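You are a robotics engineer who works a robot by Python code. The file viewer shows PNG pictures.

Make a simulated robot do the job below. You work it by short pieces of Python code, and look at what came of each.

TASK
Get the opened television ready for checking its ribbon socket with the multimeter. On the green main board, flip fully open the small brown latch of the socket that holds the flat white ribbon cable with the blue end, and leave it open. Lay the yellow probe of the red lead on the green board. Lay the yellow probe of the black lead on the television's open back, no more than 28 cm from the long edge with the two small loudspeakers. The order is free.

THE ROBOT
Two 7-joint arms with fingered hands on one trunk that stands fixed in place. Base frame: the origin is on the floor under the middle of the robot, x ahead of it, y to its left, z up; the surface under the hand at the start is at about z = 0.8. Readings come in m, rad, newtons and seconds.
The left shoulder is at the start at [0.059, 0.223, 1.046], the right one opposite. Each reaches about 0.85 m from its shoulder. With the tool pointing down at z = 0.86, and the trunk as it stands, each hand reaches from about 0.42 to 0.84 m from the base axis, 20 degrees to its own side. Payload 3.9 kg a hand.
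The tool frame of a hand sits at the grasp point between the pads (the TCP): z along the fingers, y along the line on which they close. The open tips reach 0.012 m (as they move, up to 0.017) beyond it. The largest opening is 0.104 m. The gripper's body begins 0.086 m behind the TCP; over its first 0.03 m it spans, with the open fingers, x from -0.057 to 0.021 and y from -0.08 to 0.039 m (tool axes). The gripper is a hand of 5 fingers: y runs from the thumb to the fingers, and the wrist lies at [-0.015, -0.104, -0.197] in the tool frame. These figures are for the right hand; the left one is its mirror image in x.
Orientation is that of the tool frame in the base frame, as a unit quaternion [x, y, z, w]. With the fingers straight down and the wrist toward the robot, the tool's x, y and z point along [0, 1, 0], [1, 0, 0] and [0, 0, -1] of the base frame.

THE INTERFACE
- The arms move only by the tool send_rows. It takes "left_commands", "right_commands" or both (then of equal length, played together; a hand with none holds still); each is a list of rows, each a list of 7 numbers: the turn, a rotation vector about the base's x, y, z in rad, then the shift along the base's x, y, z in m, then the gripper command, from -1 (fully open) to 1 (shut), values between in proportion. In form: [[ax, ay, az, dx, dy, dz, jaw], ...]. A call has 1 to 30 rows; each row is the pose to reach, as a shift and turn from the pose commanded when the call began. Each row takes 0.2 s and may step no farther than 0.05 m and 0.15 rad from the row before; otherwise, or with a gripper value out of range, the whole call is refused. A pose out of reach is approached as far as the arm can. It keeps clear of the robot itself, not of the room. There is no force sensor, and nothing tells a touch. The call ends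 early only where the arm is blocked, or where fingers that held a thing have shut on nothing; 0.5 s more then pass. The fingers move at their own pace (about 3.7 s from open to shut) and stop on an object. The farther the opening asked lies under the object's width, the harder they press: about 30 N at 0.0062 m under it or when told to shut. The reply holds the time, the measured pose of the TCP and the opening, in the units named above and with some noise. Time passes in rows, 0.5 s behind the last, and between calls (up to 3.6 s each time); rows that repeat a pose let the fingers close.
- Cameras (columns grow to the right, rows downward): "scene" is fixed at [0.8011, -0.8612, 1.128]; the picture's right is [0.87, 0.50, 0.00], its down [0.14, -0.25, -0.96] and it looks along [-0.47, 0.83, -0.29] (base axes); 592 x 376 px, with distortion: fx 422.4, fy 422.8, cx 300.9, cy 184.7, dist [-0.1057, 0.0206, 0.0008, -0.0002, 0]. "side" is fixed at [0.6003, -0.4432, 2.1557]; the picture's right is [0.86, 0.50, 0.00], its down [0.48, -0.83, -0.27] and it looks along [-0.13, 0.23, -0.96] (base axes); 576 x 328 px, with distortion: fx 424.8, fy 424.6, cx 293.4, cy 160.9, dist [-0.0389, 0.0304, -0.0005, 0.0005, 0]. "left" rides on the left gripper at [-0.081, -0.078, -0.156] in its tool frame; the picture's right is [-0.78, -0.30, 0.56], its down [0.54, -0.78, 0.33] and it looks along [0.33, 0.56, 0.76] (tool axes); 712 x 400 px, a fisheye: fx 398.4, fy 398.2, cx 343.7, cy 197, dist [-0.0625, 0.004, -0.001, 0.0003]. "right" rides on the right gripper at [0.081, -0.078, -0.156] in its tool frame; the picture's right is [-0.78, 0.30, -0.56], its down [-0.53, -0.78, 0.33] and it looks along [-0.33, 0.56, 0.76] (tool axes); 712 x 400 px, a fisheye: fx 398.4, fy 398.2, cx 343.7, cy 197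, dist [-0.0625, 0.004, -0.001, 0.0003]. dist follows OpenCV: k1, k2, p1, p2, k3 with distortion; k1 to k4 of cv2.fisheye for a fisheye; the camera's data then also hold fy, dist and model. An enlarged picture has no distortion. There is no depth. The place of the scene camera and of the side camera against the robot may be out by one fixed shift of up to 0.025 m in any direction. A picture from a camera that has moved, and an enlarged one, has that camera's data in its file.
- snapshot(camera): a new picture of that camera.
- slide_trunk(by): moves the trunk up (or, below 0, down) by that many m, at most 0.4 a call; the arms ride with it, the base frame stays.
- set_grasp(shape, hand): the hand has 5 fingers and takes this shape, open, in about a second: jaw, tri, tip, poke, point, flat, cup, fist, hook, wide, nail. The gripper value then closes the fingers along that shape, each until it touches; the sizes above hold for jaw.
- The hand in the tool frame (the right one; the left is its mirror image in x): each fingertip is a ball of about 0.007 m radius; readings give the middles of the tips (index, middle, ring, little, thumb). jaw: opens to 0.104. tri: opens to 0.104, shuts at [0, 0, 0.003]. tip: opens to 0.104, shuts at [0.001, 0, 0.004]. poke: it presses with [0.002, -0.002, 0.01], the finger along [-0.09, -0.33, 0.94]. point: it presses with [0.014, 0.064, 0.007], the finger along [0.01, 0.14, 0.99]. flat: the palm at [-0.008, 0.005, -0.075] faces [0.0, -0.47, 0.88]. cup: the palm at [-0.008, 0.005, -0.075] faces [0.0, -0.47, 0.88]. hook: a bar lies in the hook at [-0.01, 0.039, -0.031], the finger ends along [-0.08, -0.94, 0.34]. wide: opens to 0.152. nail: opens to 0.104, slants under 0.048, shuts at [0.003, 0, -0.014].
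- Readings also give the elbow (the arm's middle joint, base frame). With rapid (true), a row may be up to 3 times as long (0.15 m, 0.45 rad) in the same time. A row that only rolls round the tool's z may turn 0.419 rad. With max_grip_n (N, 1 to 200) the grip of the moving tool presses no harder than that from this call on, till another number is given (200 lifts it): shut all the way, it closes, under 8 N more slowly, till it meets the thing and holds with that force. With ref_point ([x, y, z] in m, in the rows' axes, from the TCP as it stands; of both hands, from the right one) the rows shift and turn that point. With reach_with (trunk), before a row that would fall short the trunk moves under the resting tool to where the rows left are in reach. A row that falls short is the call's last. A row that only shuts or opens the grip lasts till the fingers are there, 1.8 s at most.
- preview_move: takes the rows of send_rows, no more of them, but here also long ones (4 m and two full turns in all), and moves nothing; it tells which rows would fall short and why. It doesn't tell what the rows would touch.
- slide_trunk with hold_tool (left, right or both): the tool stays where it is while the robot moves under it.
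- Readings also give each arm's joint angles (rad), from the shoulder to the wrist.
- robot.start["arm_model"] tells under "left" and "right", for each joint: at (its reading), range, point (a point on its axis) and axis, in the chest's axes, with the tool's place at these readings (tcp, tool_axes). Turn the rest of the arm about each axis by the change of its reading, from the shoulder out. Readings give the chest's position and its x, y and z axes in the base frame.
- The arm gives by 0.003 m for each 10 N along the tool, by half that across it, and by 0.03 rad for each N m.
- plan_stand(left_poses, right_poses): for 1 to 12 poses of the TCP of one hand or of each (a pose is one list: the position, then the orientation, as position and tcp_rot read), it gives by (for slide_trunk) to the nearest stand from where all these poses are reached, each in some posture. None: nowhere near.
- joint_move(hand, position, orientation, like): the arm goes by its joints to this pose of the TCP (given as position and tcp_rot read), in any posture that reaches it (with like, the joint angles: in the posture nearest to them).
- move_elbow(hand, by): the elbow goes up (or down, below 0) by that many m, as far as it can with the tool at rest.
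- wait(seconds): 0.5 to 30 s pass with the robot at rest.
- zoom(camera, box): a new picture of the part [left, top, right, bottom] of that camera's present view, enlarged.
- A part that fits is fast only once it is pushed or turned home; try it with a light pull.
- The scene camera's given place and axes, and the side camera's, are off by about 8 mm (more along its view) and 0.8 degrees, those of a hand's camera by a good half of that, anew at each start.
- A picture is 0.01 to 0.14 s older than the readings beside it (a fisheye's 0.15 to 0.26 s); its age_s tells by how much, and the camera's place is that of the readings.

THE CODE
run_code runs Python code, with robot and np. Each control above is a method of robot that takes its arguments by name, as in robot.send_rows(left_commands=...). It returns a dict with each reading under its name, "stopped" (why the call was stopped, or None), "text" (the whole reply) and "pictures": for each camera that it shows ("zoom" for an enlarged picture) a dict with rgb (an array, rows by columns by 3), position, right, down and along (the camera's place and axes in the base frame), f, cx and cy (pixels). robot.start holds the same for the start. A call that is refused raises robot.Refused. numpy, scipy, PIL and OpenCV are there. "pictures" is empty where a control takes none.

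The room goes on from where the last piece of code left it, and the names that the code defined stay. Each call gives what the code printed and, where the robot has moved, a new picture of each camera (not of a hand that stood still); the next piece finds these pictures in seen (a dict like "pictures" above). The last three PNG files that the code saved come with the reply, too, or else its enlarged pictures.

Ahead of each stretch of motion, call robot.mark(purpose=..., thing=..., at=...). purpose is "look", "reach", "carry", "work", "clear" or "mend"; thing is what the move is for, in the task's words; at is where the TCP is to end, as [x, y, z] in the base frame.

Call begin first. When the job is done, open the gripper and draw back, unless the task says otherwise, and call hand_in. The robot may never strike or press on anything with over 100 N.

Request:
begin()

```text
The code runs in /workdir/runs/start0.
time: 0.0
left_position: [0.5794, 0.1718, 1.0721]
left_tcp_rot: [0.707, 0.707, 0.0, 0.0]
left_finger_gap: 0.1034
left_shape: jaw
left_fingertips: [[-0.0053, 0.0587, 0.0027], [0.0105, 0.0594, 0.0034], [0.0272, 0.06, 0.0004], [0.0429, 0.0575, -0.0191], [0.0001, -0.0586, 0.0021]]
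left_joint angles: [1.672, 0.438, -0.667, 1.588, 0.86, -2.014, 0.679]
left_elbow: [0.363, 0.3514, 1.0392]
right_position: [0.5363, -0.3299, 1.0975]
right_tcp_rot: [0.707, 0.707, 0.0, -0.002]
right_finger_gap: 0.1038
right_shape: jaw
right_fingertips: [[0.0064, 0.0576, 0.003], [-0.0121, 0.0587, 0.0042], [-0.0276, 0.0583, 0.0004], [-0.0429, 0.0581, -0.0201], [0.0, -0.059, 0.0015]]
right_joint angles: [2.018, 0.997, -1.115, 1.623, 1.377, -1.716, 0.565]
right_elbow: [0.2429, -0.4894, 1.111]
trunk travel left (down, up): [-0.171, 0.22]
chest position: [0.0228, -0.0006, 1.0521]
chest axes: [[0.9846, 0.0, -0.1748], [0.0002, 1.0, 0.0009], [0.1748, -0.0009, 0.9846]]
at 0 s; pictures: scene, right, left, side
```

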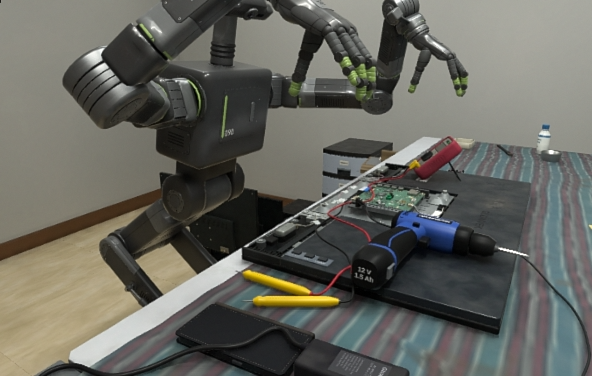

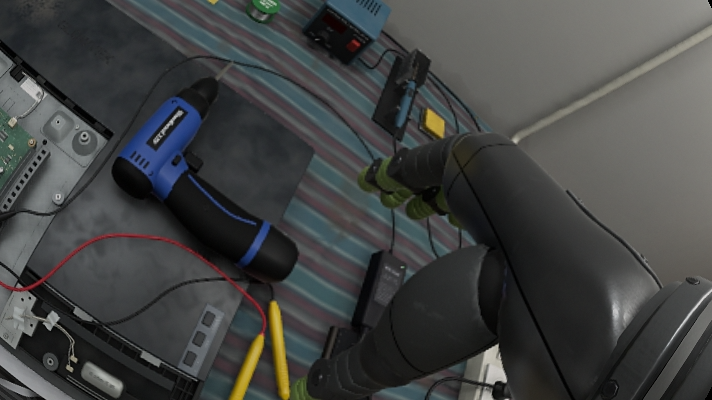

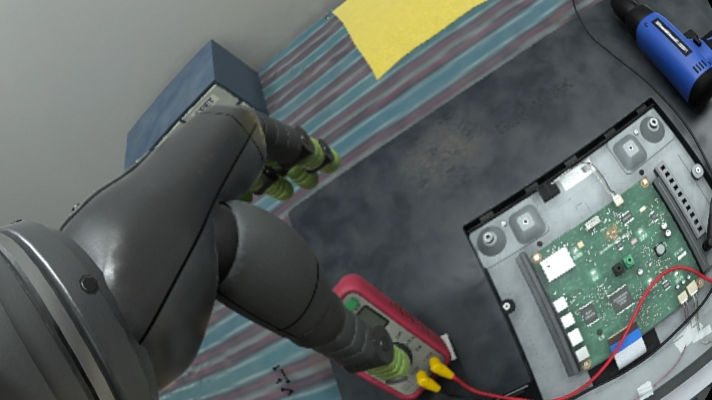

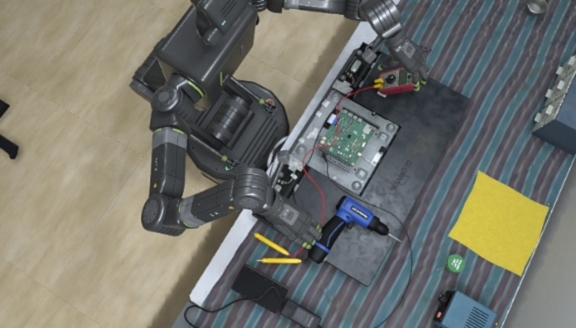

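```python
from PIL import Image
import json
print(robot.start.keys())
print(json.dumps(robot.start['arm_model'],default=str))
for c,p in robot.start['pictures'].items():
    print(c,{k:v for k,v in p.items() if k!='rgb'})
def save(p,name):
    Image.fromarray(np.asarray(p['rgb']).astype(np.uint8)).save(name)
Z={}
def zoom(cam,box,name):
    r=robot.zoom(camera=cam,box=box)
    p=r['pictures']['zoom']; Z[name]=p; save(p,name+'.png'); print(name,p['rgb'].shape,{k:v for k,v in p.items() if k!='rgb'})
    return p
zoom('side',[230,40,450,300],'s1')
zoom('left',[560,280,700,400],'l1')
zoom('scene',[220,150,480,330],'c1')
```

```text
dict_keys(['stopped', 'text', 'time', 'left_position', 'left_tcp_rot', 'left_finger_gap', 'left_shape', 'left_fingertips', 'left_joint angles', 'left_elbow', 'right_position', 'right_tcp_rot', 'right_finger_gap', 'right_shape', 'right_fingertips', 'right_joint angles', 'right_elbow', 'trunk travel left (down, up)', 'chest position', 'chest axes', 'pictures', 'arm_model'])
{"left": {"at": [1.67133, 0.4379, -0.66637, 1.58773, 0.85975, -2.01359, 0.67841], "range": [[-1.15192, 2.96706], [-0.40143, 2.56563], [-2.56563, 2.56563], [0.03491, 2.51327], [-2.86234, 2.86234], [-2.00713, 2.00713], [-3.00197, 3.00197]], "point": [[0.0374, 0.1544, 0.0002], [0.0374, 0.2239, 0.0001], [0.126, 0.2656, 0.0092], [0.3362, 0.3516, 0.0467], [0.3702, 0.3051, 0.127], [0.404, 0.1887, 0.2931], [0.4443, 0.1887, 0.2556]], "axis": [[-0.0001, -1.0, 0.0008], [-0.1028, 0.0008, 0.9947], [-0.9009, -0.4239, -0.0927], [0.395, -0.7125, -0.58], [-0.1645, 0.5662, -0.8077], [-0.427, -0.779, -0.4592], [-0.7329, 0.0007, 0.6804]], "slides": [false, false, false, false, false, false, false], "tcp": [0.5415, 0.1735, 0.1173], "tool_axes": [[0.0001, 1.0, -0.001], [0.9844, 0.0001, 0.1759], [0.1759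, -0.001, -0.9844]]}, "right": {"at": [2.01708, 0.99746, -1.11509, 1.62316, 1.37654, -1.71548, 0.56601], "range": [[-1.15192, 2.96706], [-0.40143, 2.56563], [-2.56563, 2.56563], [0.03491, 2.51327], [-2.86234, 2.86234], [-2.00713, 2.00713], [-3.00197, 3.00197]], "point": [[0.0374, -0.1526, 0.0004], [0.0374, -0.2222, 0.0005], [0.0854, -0.3047, 0.0237], [0.2072, -0.4876, 0.0923], [0.2622, -0.4525, 0.1665], [0.3574, -0.3433, 0.3125], [0.3977, -0.3433, 0.2751]], "axis": [[-0.0001, -1.0, 0.0008], [0.4338, -0.0008, -0.901], [0.4887, -0.8399, 0.236], [-0.7227, -0.2381, 0.6488], [0.4625, 0.5309, 0.7101], [0.3644, -0.8439, 0.3937], [0.7331, -0.0007, -0.6801]], "slides": [false, false, false, false, false, false, false], "tcp": [0.4949, -0.3285, 0.1367], "tool_axes": [[0.0004, 1.0, -0.0007], [0.9844, -0.0003, 0.1762], [0.1762, -0.0007, -0.9844]]}}
scene {'position': array([ 0.8011, -0.8612,  1.128 ]), 'right': array([0.8684, 0.4959, 0.    ]), 'down': array([ 0.1425, -0.2495, -0.9578]), 'along': array([-0.475 ,  0.8318, -0.2873]), 'f': 422.4, 'cx': 300.9, 'cy': 184.7, 'fy': 422.8, 'dist': array([-0.1057,  0.0206,  0.0008, -0.0002,  0.    ]), 'model': 'radial', 'age_s': 0.042}
right {'position': array([ 0.4575, -0.2499,  1.2545]), 'right': array([ 0.2949, -0.7773,  0.5556]), 'down': array([-0.7774, -0.5333, -0.3334]), 'along': array([ 0.5555, -0.3336, -0.7616]), 'f': 398.4, 'cx': 343.7, 'cy': 197.0, 'fy': 398.2, 'dist': array([-0.0625,  0.004 , -0.001 ,  0.0003]), 'model': 'fisheye', 'age_s': 0.197}
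left {'position': array([0.5008, 0.0896, 1.2279]), 'right': array([-0.2977, -0.7757, -0.5565]), 'down': array([-0.7767,  0.5357, -0.3311]), 'along': array([ 0.555 ,  0.3338, -0.7619]), 'f': 398.4, 'cx': 343.7, 'cy': 197.0, 'fy': 398.2, 'dist': array([-0.0625,  0.004 , -0.001 ,  0.0003]), 'model': 'fisheye', 'age_s': 0.259}
side {'position': array([ 0.6003, -0.4432,  2.1557]), 'right': array([0.8648, 0.5021, 0.    ]), 'down': array([ 0.4841, -0.8338, -0.2653]), 'along': array([-0.1332,  0.2294, -0.9642]), 'f': 424.8, 'cx': 293.4, 'cy': 160.9, 'fy': 424.6, 'dist': array([-0.0389,  0.0304, -0.0005,  0.0005,  0.    ]), 'model': 'radial', 'age_s': 0.021}
s1 (326, 576, 3) {'position': array([ 0.6003, -0.4432,  2.1557]), 'right': array([0.8648, 0.5021, 0.    ]), 'down': array([ 0.4841, -0.8338, -0.2653]), 'along': array([-0.1332,  0.2294, -0.9642]), 'f': 529.1, 'cx': 229.4, 'cy': 151.5, 'age_s': 0.021}
l1 (712, 712, 3) {'position': array([0.5008, 0.0896, 1.2279]), 'right': array([-0.2977, -0.7757, -0.5565]), 'down': array([-0.7767,  0.5357, -0.3311]), 'along': array([ 0.555 ,  0.3338, -0.7619]), 'f': 638.0, 'cx': -402.6, 'cy': -39.1, 'age_s': 0.259}
c1 (380, 592, 3) {'position': array([ 0.8011, -0.8612,  1.128 ]), 'right': array([0.8684, 0.4959, 0.    ]), 'down': array([ 0.1425, -0.2495, -0.9578]), 'along': array([-0.475 ,  0.8318, -0.2873]), 'f': 866.3, 'cx': 190.6, 'cy': 72.5, 'age_s': 0.042}
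at 0 s; pictures: s1.png, l1.png, c1.png
```

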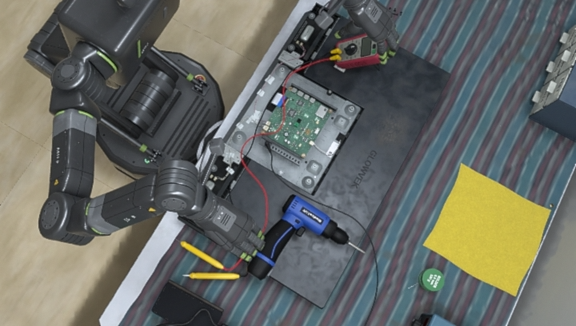

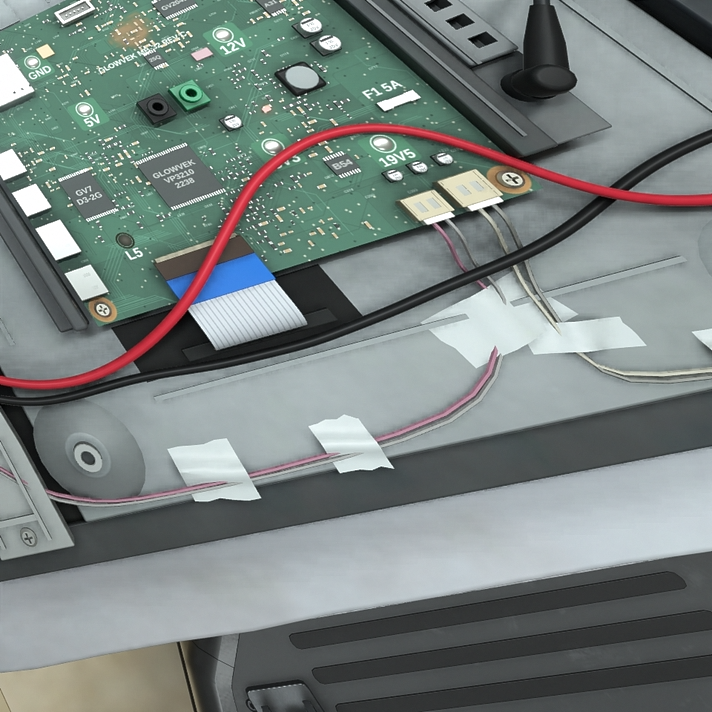

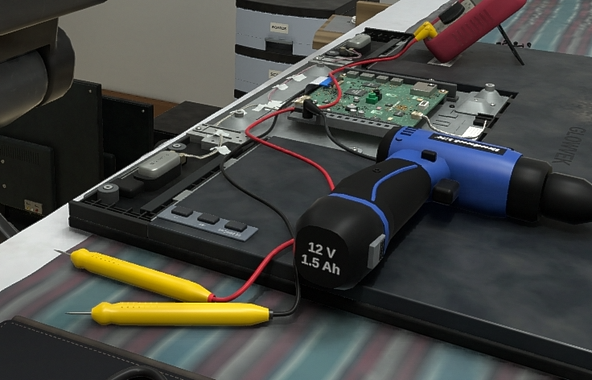

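```python
zoom('left',[605,320,655,370],'l2')
zoom('scene',[340,175,420,225],'c2')
zoom('side',[310,85,410,185],'s2')
```

```text
l2 (712, 712, 3) {'position': array([0.5008, 0.0896, 1.2279]), 'right': array([-0.2977, -0.7757, -0.5565]), 'down': array([-0.7767,  0.5357, -0.3311]), 'along': array([ 0.555 ,  0.3338, -0.7619]), 'f': 1957.8, 'cx': -1651.5, 'cy': -689.8, 'age_s': 0.259}
c2 (380, 592, 3) {'position': array([ 0.8011, -0.8612,  1.128 ]), 'right': array([0.8684, 0.4959, 0.    ]), 'down': array([ 0.1425, -0.2495, -0.9578]), 'along': array([-0.475 ,  0.8318, -0.2873]), 'f': 3081.5, 'cx': -285.5, 'cy': 77.3, 'age_s': 0.042}
s2 (326, 576, 3) {'position': array([ 0.6003, -0.4432,  2.1557]), 'right': array([0.8648, 0.5021, 0.    ]), 'down': array([ 0.4841, -0.8338, -0.2653]), 'along': array([-0.1332,  0.2294, -0.9642]), 'f': 1381.4, 'cx': 70.8, 'cy': 247.7, 'age_s': 0.021}
at 0 s; pictures: l2.png, c2.png, s2.png
```

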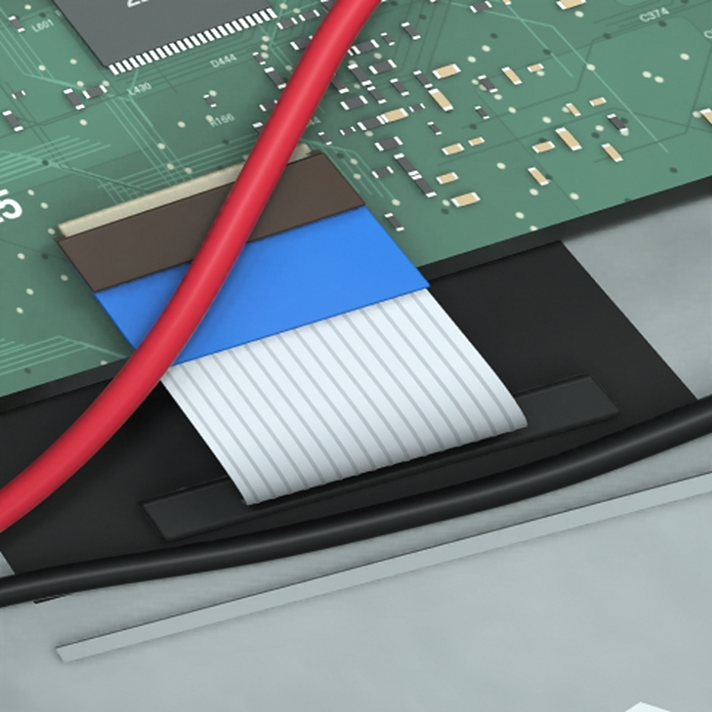

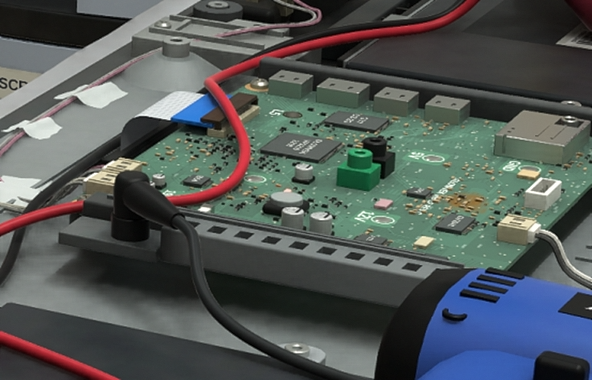

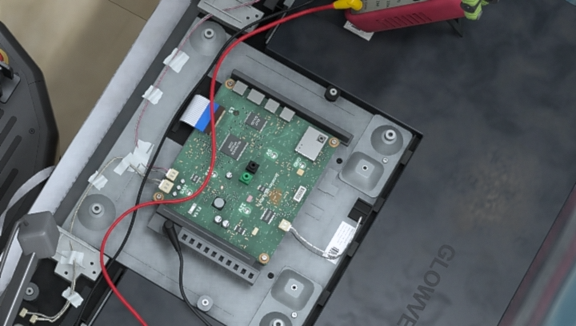

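```python
zoom('right',[180,260,340,400],'r1')
zoom('side',[240,205,340,285],'s3')
zoom('scene',[230,250,370,325],'c3')
```

```text
r1 (712, 712, 3) {'position': array([ 0.4575, -0.2499,  1.2545]), 'right': array([ 0.2949, -0.7773,  0.5556]), 'down': array([-0.7774, -0.5333, -0.3334]), 'along': array([ 0.5555, -0.3336, -0.7616]), 'f': 1450.1, 'cx': 725.4, 'cy': -210.4, 'age_s': 0.197}
s3 (326, 576, 3) {'position': array([ 0.6003, -0.4432,  2.1557]), 'right': array([0.8648, 0.5021, 0.    ]), 'down': array([ 0.4841, -0.8338, -0.2653]), 'along': array([-0.1332,  0.2294, -0.9642]), 'f': 1721.7, 'cx': 301.7, 'cy': -178.8, 'age_s': 0.021}
c3 (380, 592, 3) {'position': array([ 0.8011, -0.8612,  1.128 ]), 'right': array([0.8684, 0.4959, 0.    ]), 'down': array([ 0.1425, -0.2495, -0.9578]), 'along': array([-0.475 ,  0.8318, -0.2873]), 'f': 1760.6, 'cx': 299.6, 'cy': -242.7, 'age_s': 0.042}
at 0 s; pictures: r1.png, s3.png, c3.png
```

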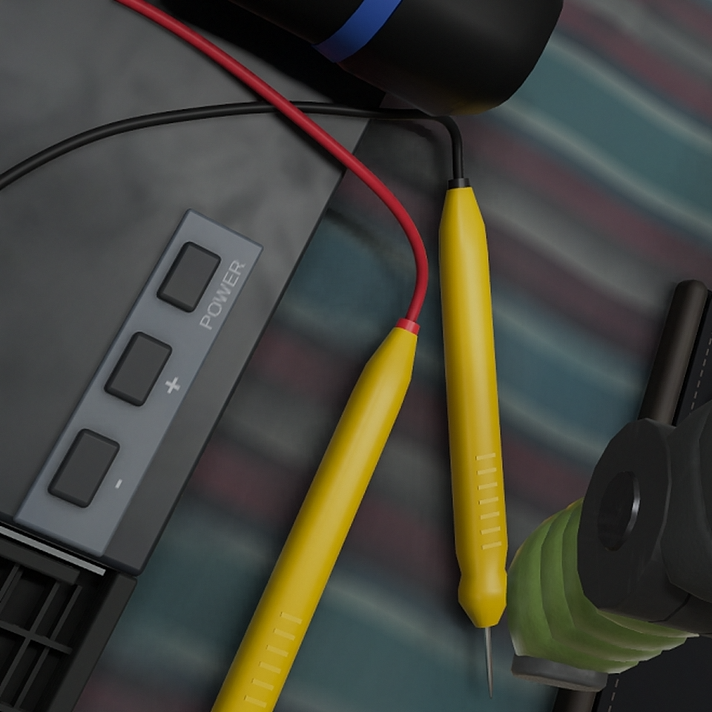

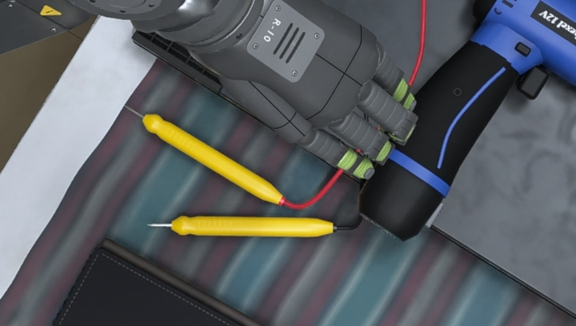

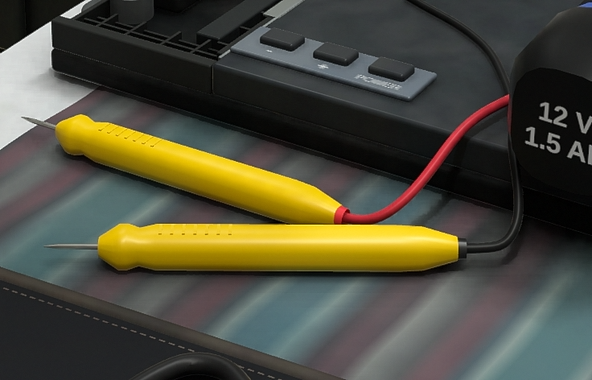

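```python
import cv2
from scipy.spatial.transform import Rotation as Rot
def ray(p,u,v):
    if 'model' in p and p.get('dist') is not None:
        K=np.array([[p['f'],0,p['cx']],[0,p.get('fy',p['f']),p['cy']],[0,0,1.]])
        pt=np.array([[[u,v]]],float)
        if p['model']=='fisheye': x,y=cv2.fisheye.undistortPoints(pt,K,np.array(p['dist'],float))[0,0]
        else: x,y=cv2.undistortPoints(pt,K,np.array(p['dist'],float))[0,0]
    else:
        x=(u-p['cx'])/p['f']; y=(v-p['cy'])/p['f']
    d=x*np.array(p['right'])+y*np.array(p['down'])+np.array(p['along'])
    return np.array(p['position'],float),d/np.linalg.norm(d)
def proj(p,X):
    X=np.asarray(X,float)-p['position']
    c=np.array([X@p['right'],X@p['down'],X@p['along']])
    if 'model' in p:
        K=np.array([[p['f'],0,p['cx']],[0,p.get('fy',p['f']),p['cy']],[0,0,1.]])
        if p['model']=='fisheye': return cv2.fisheye.projectPoints(c.reshape(1,1,3),np.zeros(3),np.zeros(3),K,np.array(p['dist'],float))[0].ravel()
        return cv2.projectPoints(c.reshape(1,3),np.zeros(3),np.zeros(3),K,np.array(p['dist'],float))[0].ravel()
    return np.array([p['cx']+p['f']*c[0]/c[2],p['cy']+p['f']*c[1]/c[2]])
def tri(*rs):
    A=np.zeros((3,3));b=np.zeros(3)
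    for o,d in rs:
        M=np.eye(3)-np.outer(d,d);A+=M;b+=M@o
    X=np.linalg.solve(A,b)
    return X,[float(np.linalg.norm((np.eye(3)-np.outer(d,d))@(X-o))) for o,d in rs]
def onz(r,z):
    o,d=r; return o+d*(z-o[2])/d[2]
np.set_printoptions(precision=4,suppress=True,linewidth=160)
pts={'red_back':[('r1',407,326),('s3',282,202),('c3',341,215)],
'blk_back':[('r1',459,184),('s3',335,228),('c3',462,248)],
'blk_tip':[('r1',491,697),('s3',148,225),('c3',45,246)],
'blk_nose':[('r1',487,626),('s3',172,225),('c3',99,247)],
'red_tip':[('s3',125,105),('c3',22,118)],
'red_nose':[('s3',143,118),('c3',56,127)],
'latchFL':[('l2',59,239),('c2',240,94)],
'latchFR':[('l2',324,153),('c2',218,120)],
'latchNR':[('l2',365,206),('c2',200,118)],
'blueNR':[('l2',430,286),('c2',171,119)],
'green':[('l1',190,92),('c2',359,152),('s2',247,177)],
}
for k,v in pts.items():
    print(k,*tri(*[ray(Z[n],u,w) for n,u,w in v]))
    if len(v)==3:
        for i,j in((0,1),(0,2),(1,2)): print('    ',v[i][0],v[j][0],*tri(ray(Z[v[i][0]],*v[i][1:]),ray(Z[v[j][0]],*v[j][1:])))
zoom('scene',[355,182,385,202],'c4')
zoom('side',[322,108,352,132],'s4')
zoom('right',[0,100,200,400],'r2')
```

```text
red_back [ 0.551  -0.3996  0.8122] [0.009304074233528536, 0.008172284143825278, 0.0033537372813222744]
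     r1 s3 [ 0.5479 -0.3961  0.8358] [0.006899645122374824, 0.006899645122374645]
     r1 c3 [ 0.5511 -0.4056  0.8125] [0.005015618116943272, 0.005015618116943187]
     s3 c3 [ 0.5513 -0.3921  0.8054] [0.001577873589025972, 0.001577873589026097]
blk_back [ 0.5954 -0.3969  0.8119] [0.009252647933973117, 0.009028765775801613, 0.002793318546531411]
     r1 s3 [ 0.5916 -0.3936  0.8329] [0.007606908264575939, 0.0076069082645758195]
     r1 c3 [ 0.5955 -0.4037  0.8125] [0.004119916901779816, 0.004119916901779873]
     s3 c3 [ 0.5957 -0.3887  0.8045] [0.0020804197705437477, 0.0020804197705439355]
blk_tip [ 0.4727 -0.4647  0.8135] [0.011323670735432152, 0.0072235614047680835, 0.006855940454755576]
     r1 s3 [ 0.4711 -0.4585  0.8435] [0.005480177490531623, 0.005480177490531609]
     r1 c3 [ 0.4733 -0.4701  0.8136] [0.00827370285204468, 0.008273702852044566]
     s3 c3 [ 0.473  -0.4575  0.8047] [0.00022355248062303396, 0.00022355248062296565]
blk_nose [ 0.4884 -0.4561  0.8132] [0.011431989198538576, 0.007718100881979398, 0.0066066613364337235]
     r1 s3 [ 0.4862 -0.4499  0.8436] [0.005905931987121597, 0.0059059319871215534]
     r1 c3 [ 0.489  -0.4619  0.8132] [0.008070000441434999, 0.008070000441434976]
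     s3 c3 [ 0.4886 -0.4484  0.8042] [1.695850693239103e-05, 1.6958506932483894e-05]
red_tip [ 0.4095 -0.389   0.803 ] [6.12746994703019e-05, 6.127469947029581e-05]
red_nose [ 0.427  -0.3906  0.8047] [0.00011901018341082082, 0.00011901018341078051]
latchFL [0.4761 0.063  0.8327] [0.004192498158285067, 0.004192498158285109]
latchFR [0.478  0.0304 0.8333] [0.0014373465569068981, 0.0014373465569067834]
latchNR [0.4714 0.0308 0.8329] [0.0010589749364501634, 0.0010589749364501295]
blueNR [0.4612 0.0308 0.831 ] [0.000751890336427493, 0.0007518903364274377]
green [0.5327 0.0145 0.8397] [0.00508225019113317, 0.005781623521567286, 0.007388346876667651]
     l1 c2 [0.5326 0.0086 0.8377] [0.0027281727659284427, 0.002728172765928458]
     l1 s2 [0.5343 0.0144 0.8606] [0.0011024499234609652, 0.0011024499234609545]
     c2 s2 [0.5299 0.0229 0.8334] [0.004348945934449038, 0.004348945934449143]
c4 (380, 592, 3) {'position': array([ 0.8011, -0.8612,  1.128 ]), 'right': array([0.8684, 0.4959, 0.    ]), 'down': array([ 0.1425, -0.2495, -0.9578]), 'along': array([-0.475 ,  0.8318, -0.2873]), 'f': 6169.8, 'cx': -716.9, 'cy': 82.9, 'age_s': 0.042}
s4 (326, 576, 3) {'position': array([ 0.6003, -0.4432,  2.1557]), 'right': array([0.8648, 0.5021, 0.    ]), 'down': array([ 0.4841, -0.8338, -0.2653]), 'along': array([-0.1332,  0.2294, -0.9642]), 'f': 5774.7, 'cx': -304.8, 'cy': 719.6, 'age_s': 0.021}
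r2 (712, 712, 3) {'position': array([ 0.4575, -0.2499,  1.2545]), 'right': array([ 0.2949, -0.7773,  0.5556]), 'down': array([-0.7774, -0.5333, -0.3334]), 'along': array([ 0.5555, -0.3336, -0.7616]), 'f': 540.2, 'cx': 889.4, 'cy': 203.8, 'age_s': 0.197}
at 0 s; pictures: c4.png, s4.png, r2.png
```

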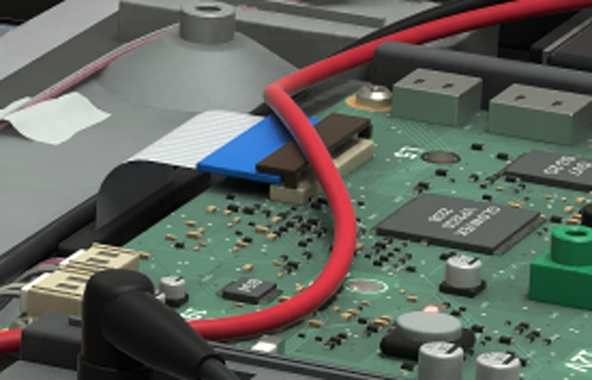

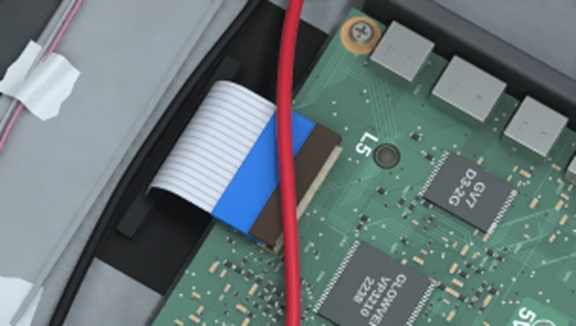

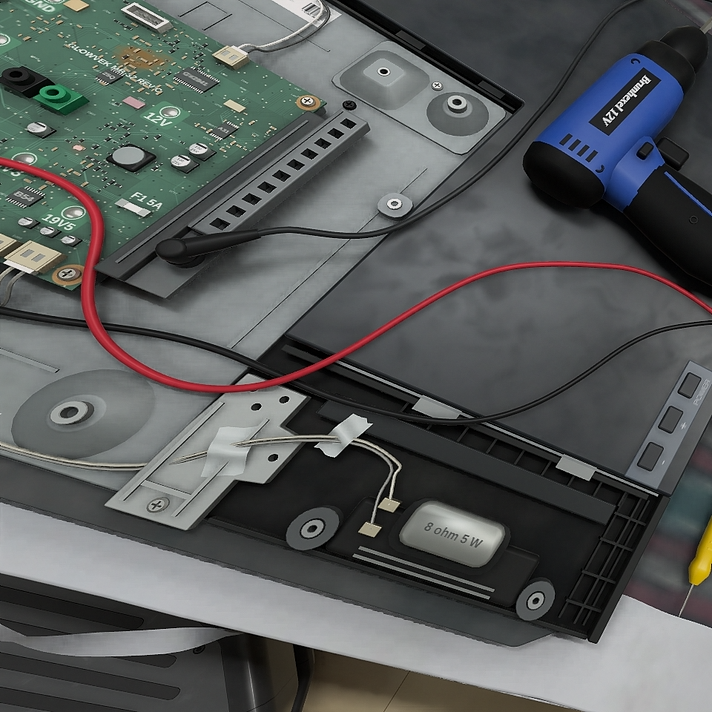

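```python
zoom('scene',[395,55,480,105],'c5')
zoom('left',[350,320,430,400],'l3')
zoom('side',[330,30,450,130],'s5')
```

```text
c5 (380, 592, 3) {'position': array([ 0.8011, -0.8612,  1.128 ]), 'right': array([0.8684, 0.4959, 0.    ]), 'down': array([ 0.1425, -0.2495, -0.9578]), 'along': array([-0.475 ,  0.8318, -0.2873]), 'f': 2790.7, 'cx': -627.6, 'cy': 897.0, 'age_s': 0.042}
l3 (712, 712, 3) {'position': array([0.5008, 0.0896, 1.2279]), 'right': array([-0.2977, -0.7757, -0.5565]), 'down': array([-0.7767,  0.5357, -0.3311]), 'along': array([ 0.555 ,  0.3338, -0.7619]), 'f': 2656.1, 'cx': 4.6, 'cy': -845.6, 'age_s': 0.259}
s5 (326, 576, 3) {'position': array([ 0.6003, -0.4432,  2.1557]), 'right': array([0.8648, 0.5021, 0.    ]), 'down': array([ 0.4841, -0.8338, -0.2653]), 'along': array([-0.1332,  0.2294, -0.9642]), 'f': 1374.5, 'cx': -26.3, 'cy': 426.4, 'age_s': 0.021}
at 0 s; pictures: c5.png, l3.png, s5.png
```

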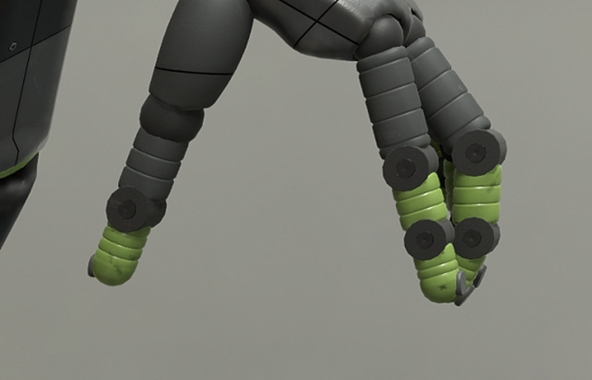

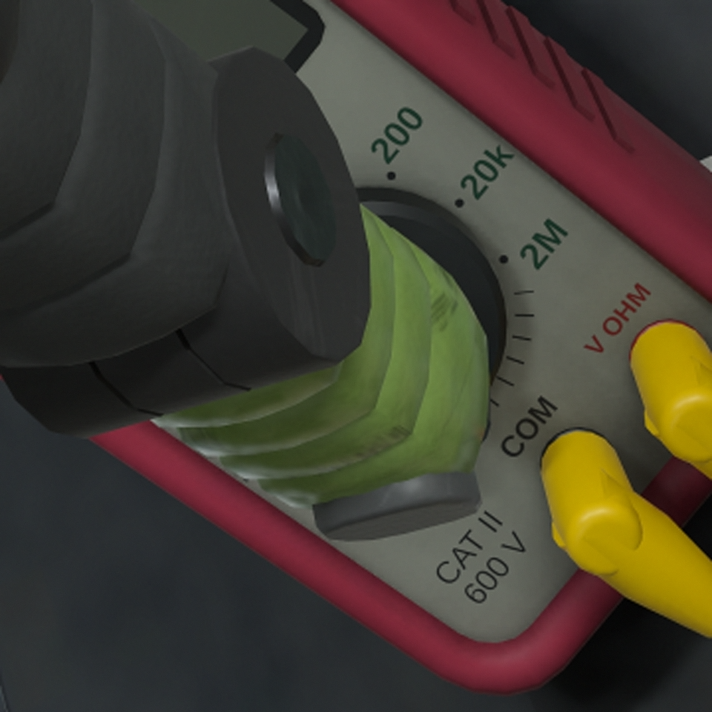

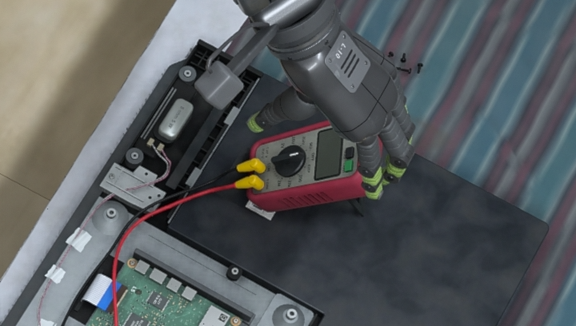

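```python
zoom('scene',[280,45,390,110],'c6')
zoom('side',[275,130,385,240],'s6')
p=Z['c4']; Image.fromarray(p['rgb']).crop((180,80,400,230)).resize((1100,750),Image.BICUBIC).save('c4b.png')
```

```text
c6 (380, 592, 3) {'position': array([ 0.8011, -0.8612,  1.128 ]), 'right': array([0.8684, 0.4959, 0.    ]), 'down': array([ 0.1425, -0.2495, -0.9578]), 'along': array([-0.475 ,  0.8318, -0.2873]), 'f': 2236.5, 'cx': 111.9, 'cy': 764.0, 'age_s': 0.042}
s6 (326, 576, 3) {'position': array([ 0.6003, -0.4432,  2.1557]), 'right': array([0.8648, 0.5021, 0.    ]), 'down': array([ 0.4841, -0.8338, -0.2653]), 'along': array([-0.1332,  0.2294, -0.9642]), 'f': 1257.0, 'cx': 179.3, 'cy': 91.4, 'age_s': 0.021}
at 0 s; pictures: c6.png, s6.png, c4b.png
```

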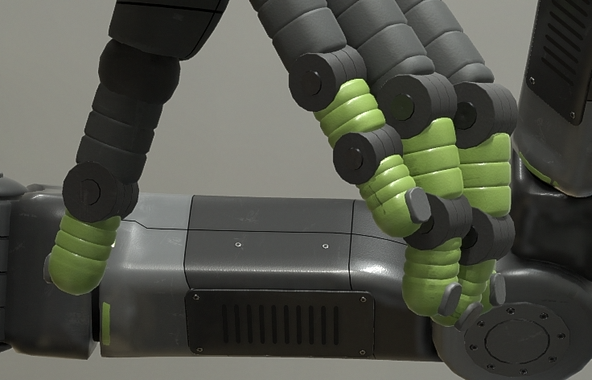

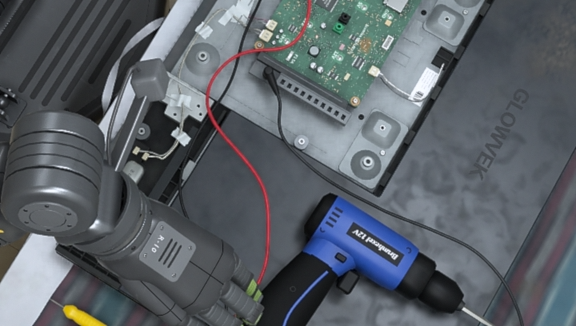

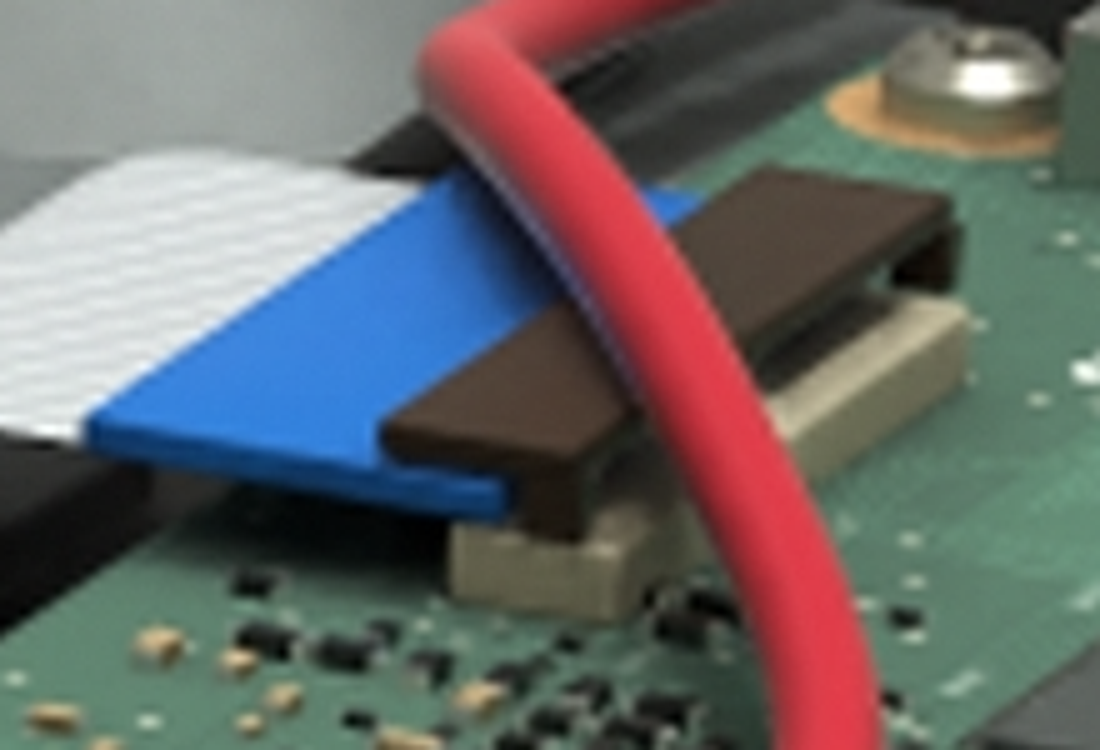

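```python
def zq(cam,box):
    return robot.zoom(camera=cam,box=[float(b) for b in box])['pictures']['zoom']
def ortho(ps,x0,x1,y0,y1,z,s,grid=0.05):
    # picture: up=+x, right=-y
    H=int((x1-x0)*s);W=int((y1-y0)*s)
    xs=x1-np.arange(H)/s; ys=y1-np.arange(W)/s
    X=np.stack([*np.meshgrid(xs,ys,indexing='ij'),np.full((H,W),z)],-1)
    out=np.zeros((H,W,3),np.uint8)
    for p in ps:
        D=X-p['position']; c=D@p['along']
        u=(p['cx']+p['f']*(D@p['right'])/c).astype(np.float32); v=(p['cy']+p['f']*(D@p['down'])/c).astype(np.float32)
        h,w=p['rgb'].shape[:2]
        m=(u>1)&(u<w-2)&(v>1)&(v<h-2)&(c>0)
        im=cv2.remap(np.asarray(p['rgb'],np.uint8),u,v,cv2.INTER_CUBIC)
        out[m]=im[m]
    if grid:
        ov=out.copy()
        for x in np.arange(np.ceil(x0/grid)*grid,x1,grid):
            r=int(round((x1-x)*s)); cv2.line(ov,(0,r),(W,r),(255,255,0),1); cv2.putText(out,'%.3f'%x,(2,r-2),0,0.4,(255,255,0),1);cv2.putText(ov,'%.3f'%x,(2,r-2),0,0.4,(255,255,0),1)
        for y in np.arange(np.ceil(y0/grid)*grid,y1,grid):
            r=int(round((y1-y)*s)); cv2.line(ov,(r,0),(r,H),(255,255,0),1); cv2.putText(out,'%.3f'%y,(r+2,12),0,0.4,(255,255,0),1);cv2.putText(ov,'%.3f'%y,(r+2,12),0,0.4,(255,255,0),1)
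        out=(0.7*out+0.3*ov).astype(np.uint8)
    return out
def side_tiles(u0=235,u1=480,v0=20,v1=300):
    return [zq('side',[u,v,u+96,v+54]) for u in range(u0,u1,88) for v in range(v0,v1,48)]
ST0=side_tiles()
Image.fromarray(ortho(ST0,0.33,0.83,-0.52,0.40,0.825,1600)).save('o_side.png')
Image.fromarray(ortho(ST0,0.36,0.68,-0.2,0.16,0.825,3200,0.02)).save('o_side2.png')
```

```text
at 0 s; pictures: o_side.png, o_side2.png
```

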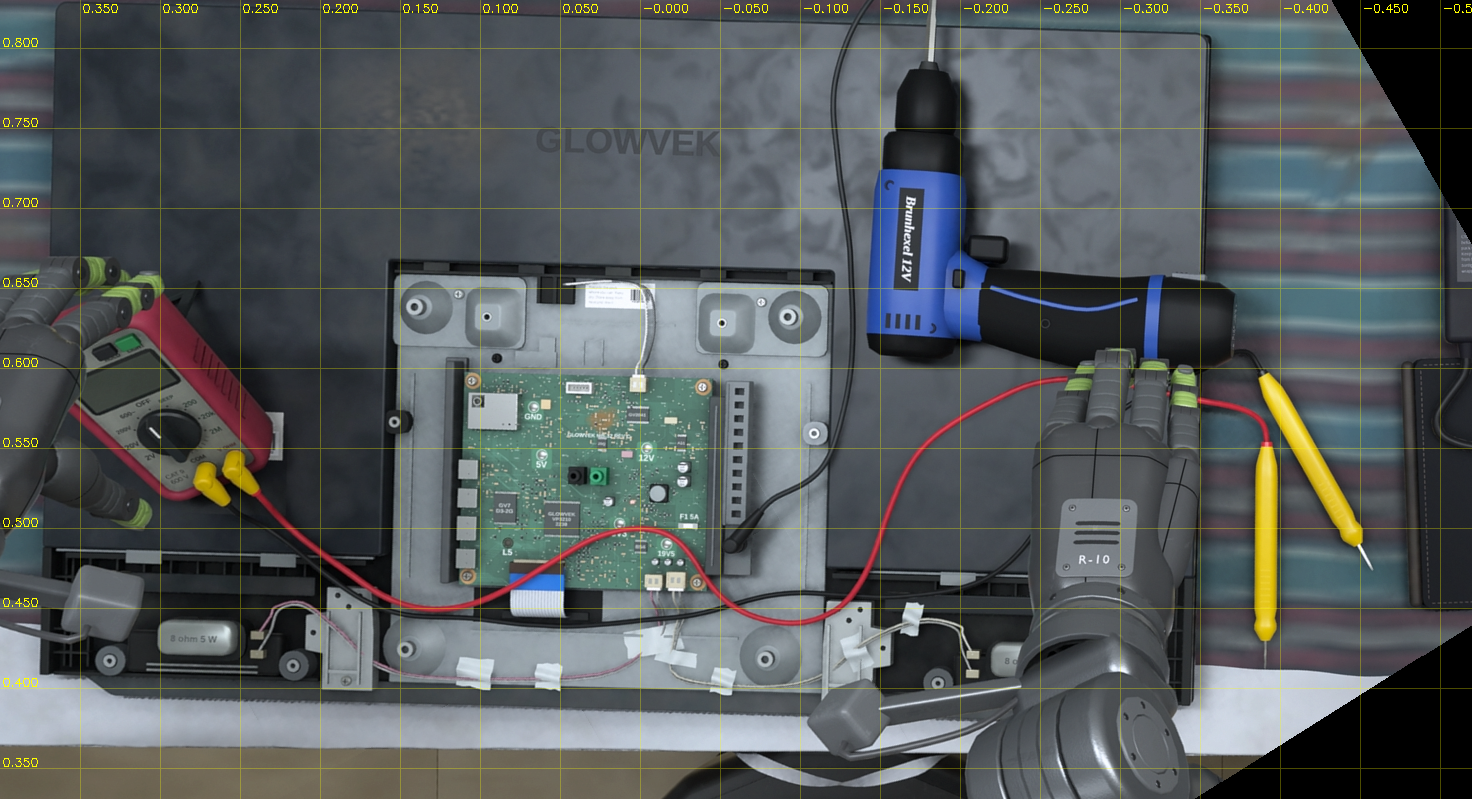

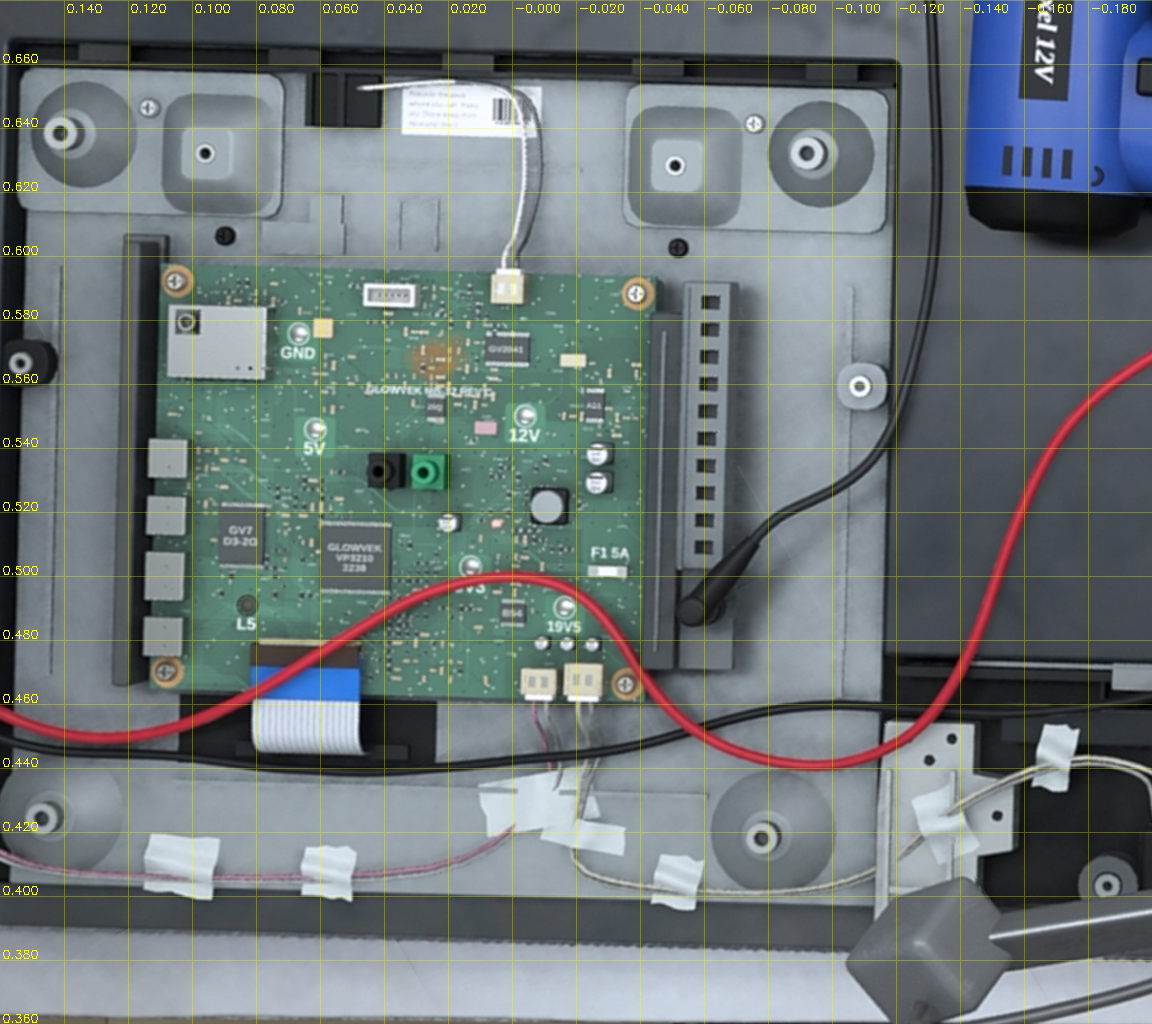

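```python
LT0=[zq('left',[u,v,min(u+110,712),min(v+110,400)]) for u in (330,420,510,602) for v in (90,190,290)]
RT0=[zq('right',[u,v,min(u+110,712),min(v+110,400)]) for u in (0,100,200) for v in (0,100,200,290)]
Image.fromarray(ortho(LT0,0.36,0.68,-0.2,0.16,0.825,3200,0.02)).save('o_left.png')
Image.fromarray(ortho(RT0,0.36,0.68,-0.2,0.16,0.825,3200,0.02)).save('o_right.png')
Image.fromarray(ortho(RT0,0.36,0.68,-0.52,-0.16,0.806,3200,0.02)).save('o_right2.png')
```

```text
at 0 s; pictures: o_left.png, o_right.png, o_right2.png
```

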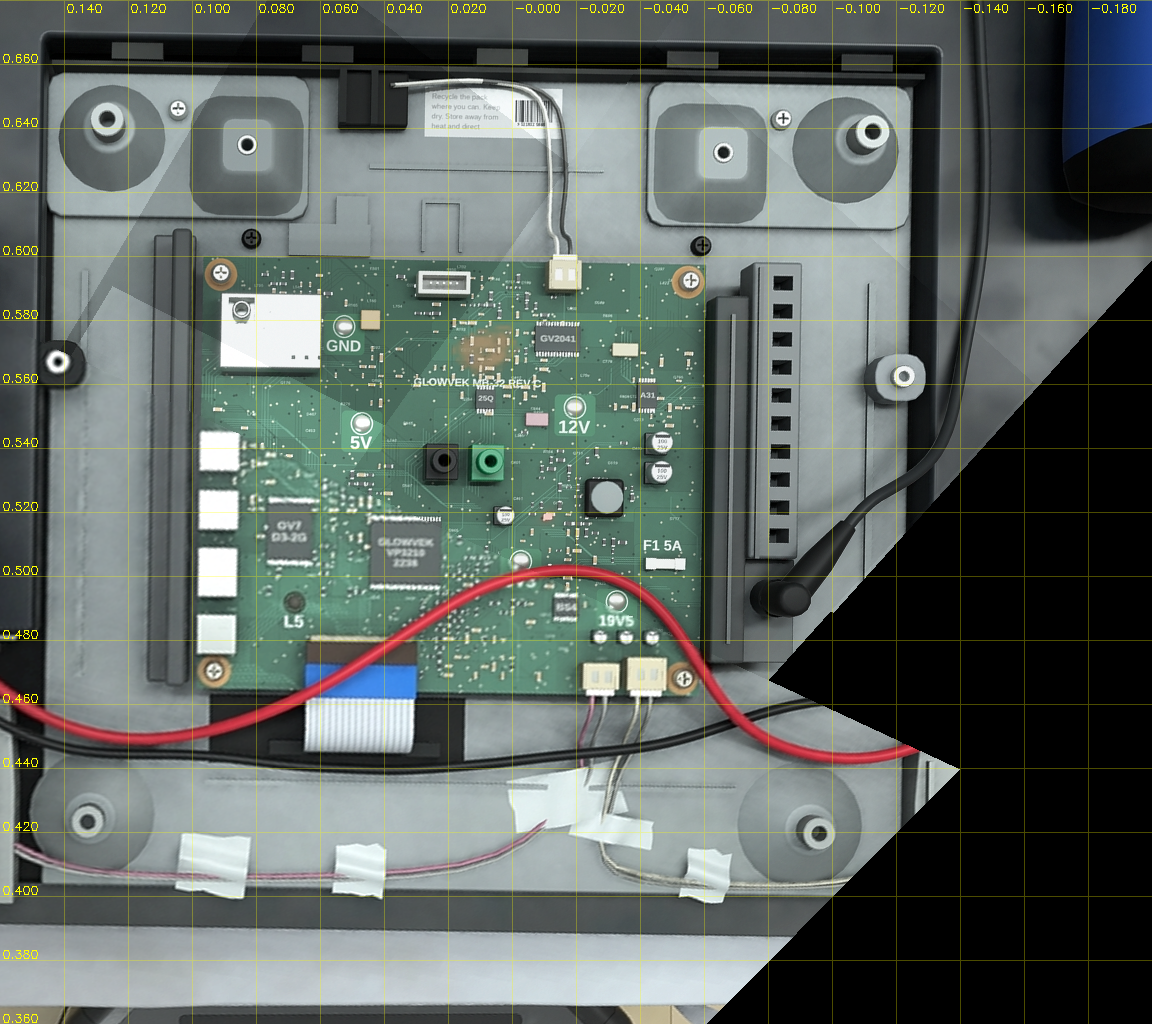

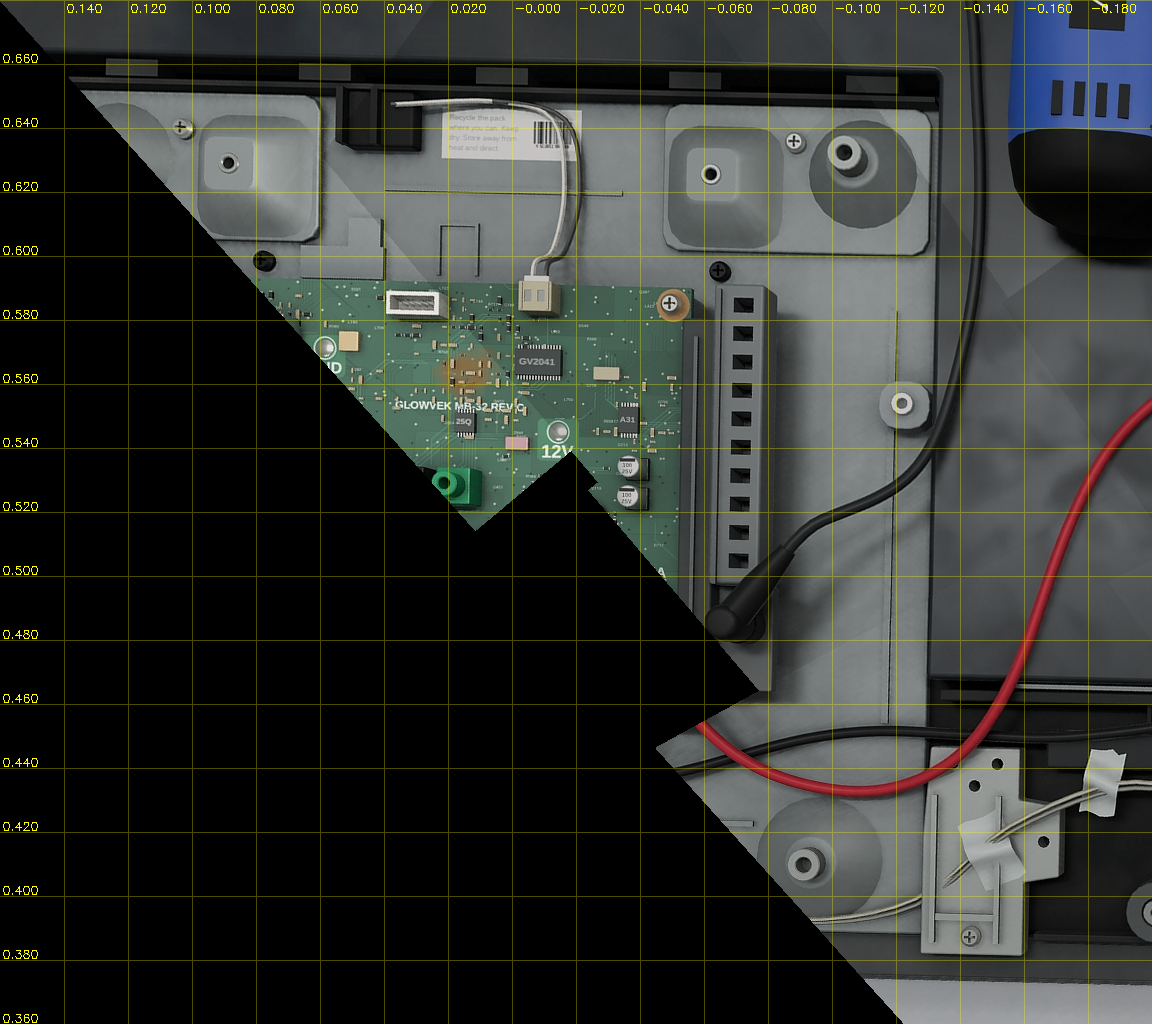

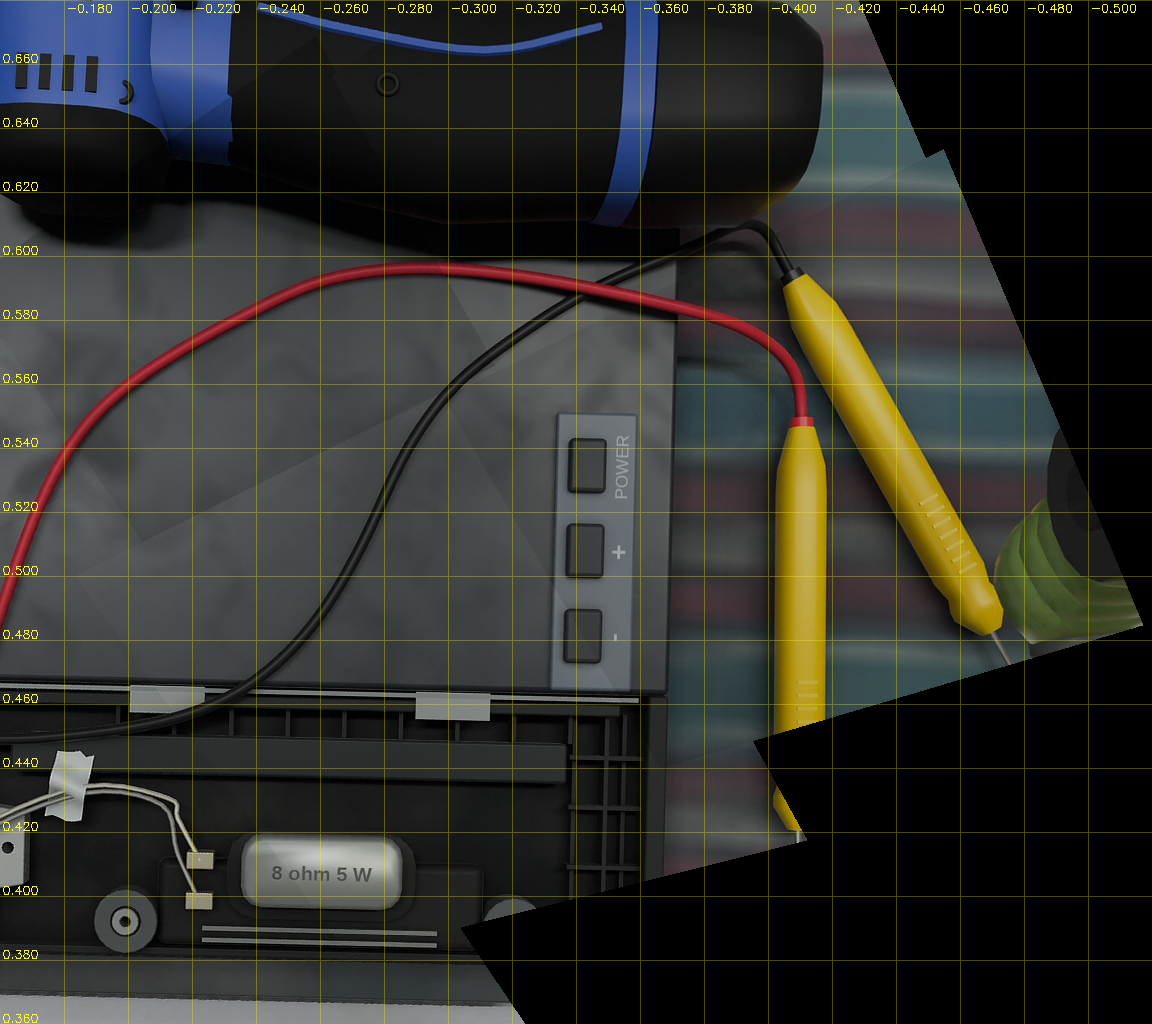

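```python
def big(p,name,k=2):
    im=Image.fromarray(np.asarray(p['rgb'],np.uint8)); im.resize((im.width*k,im.height*k),Image.BICUBIC).save(name+'.png')
    q=dict(p); q['f']=p['f']*k; q['cx']=(p['cx']+0.5)*k-0.5; q['cy']=(p['cy']+0.5)*k-0.5
    q['rgb']=np.array(Image.open(name+'.png')); Z[name]=q; return q
big(zq('scene',[335,165,465,240]),'c7')
big(zq('scene',[240,195,360,275]),'c8')
big(zq('right',[340,140,440,240]),'r3',1);
```

```text
at 0 s; pictures: c7.png, c8.png, r3.png
```

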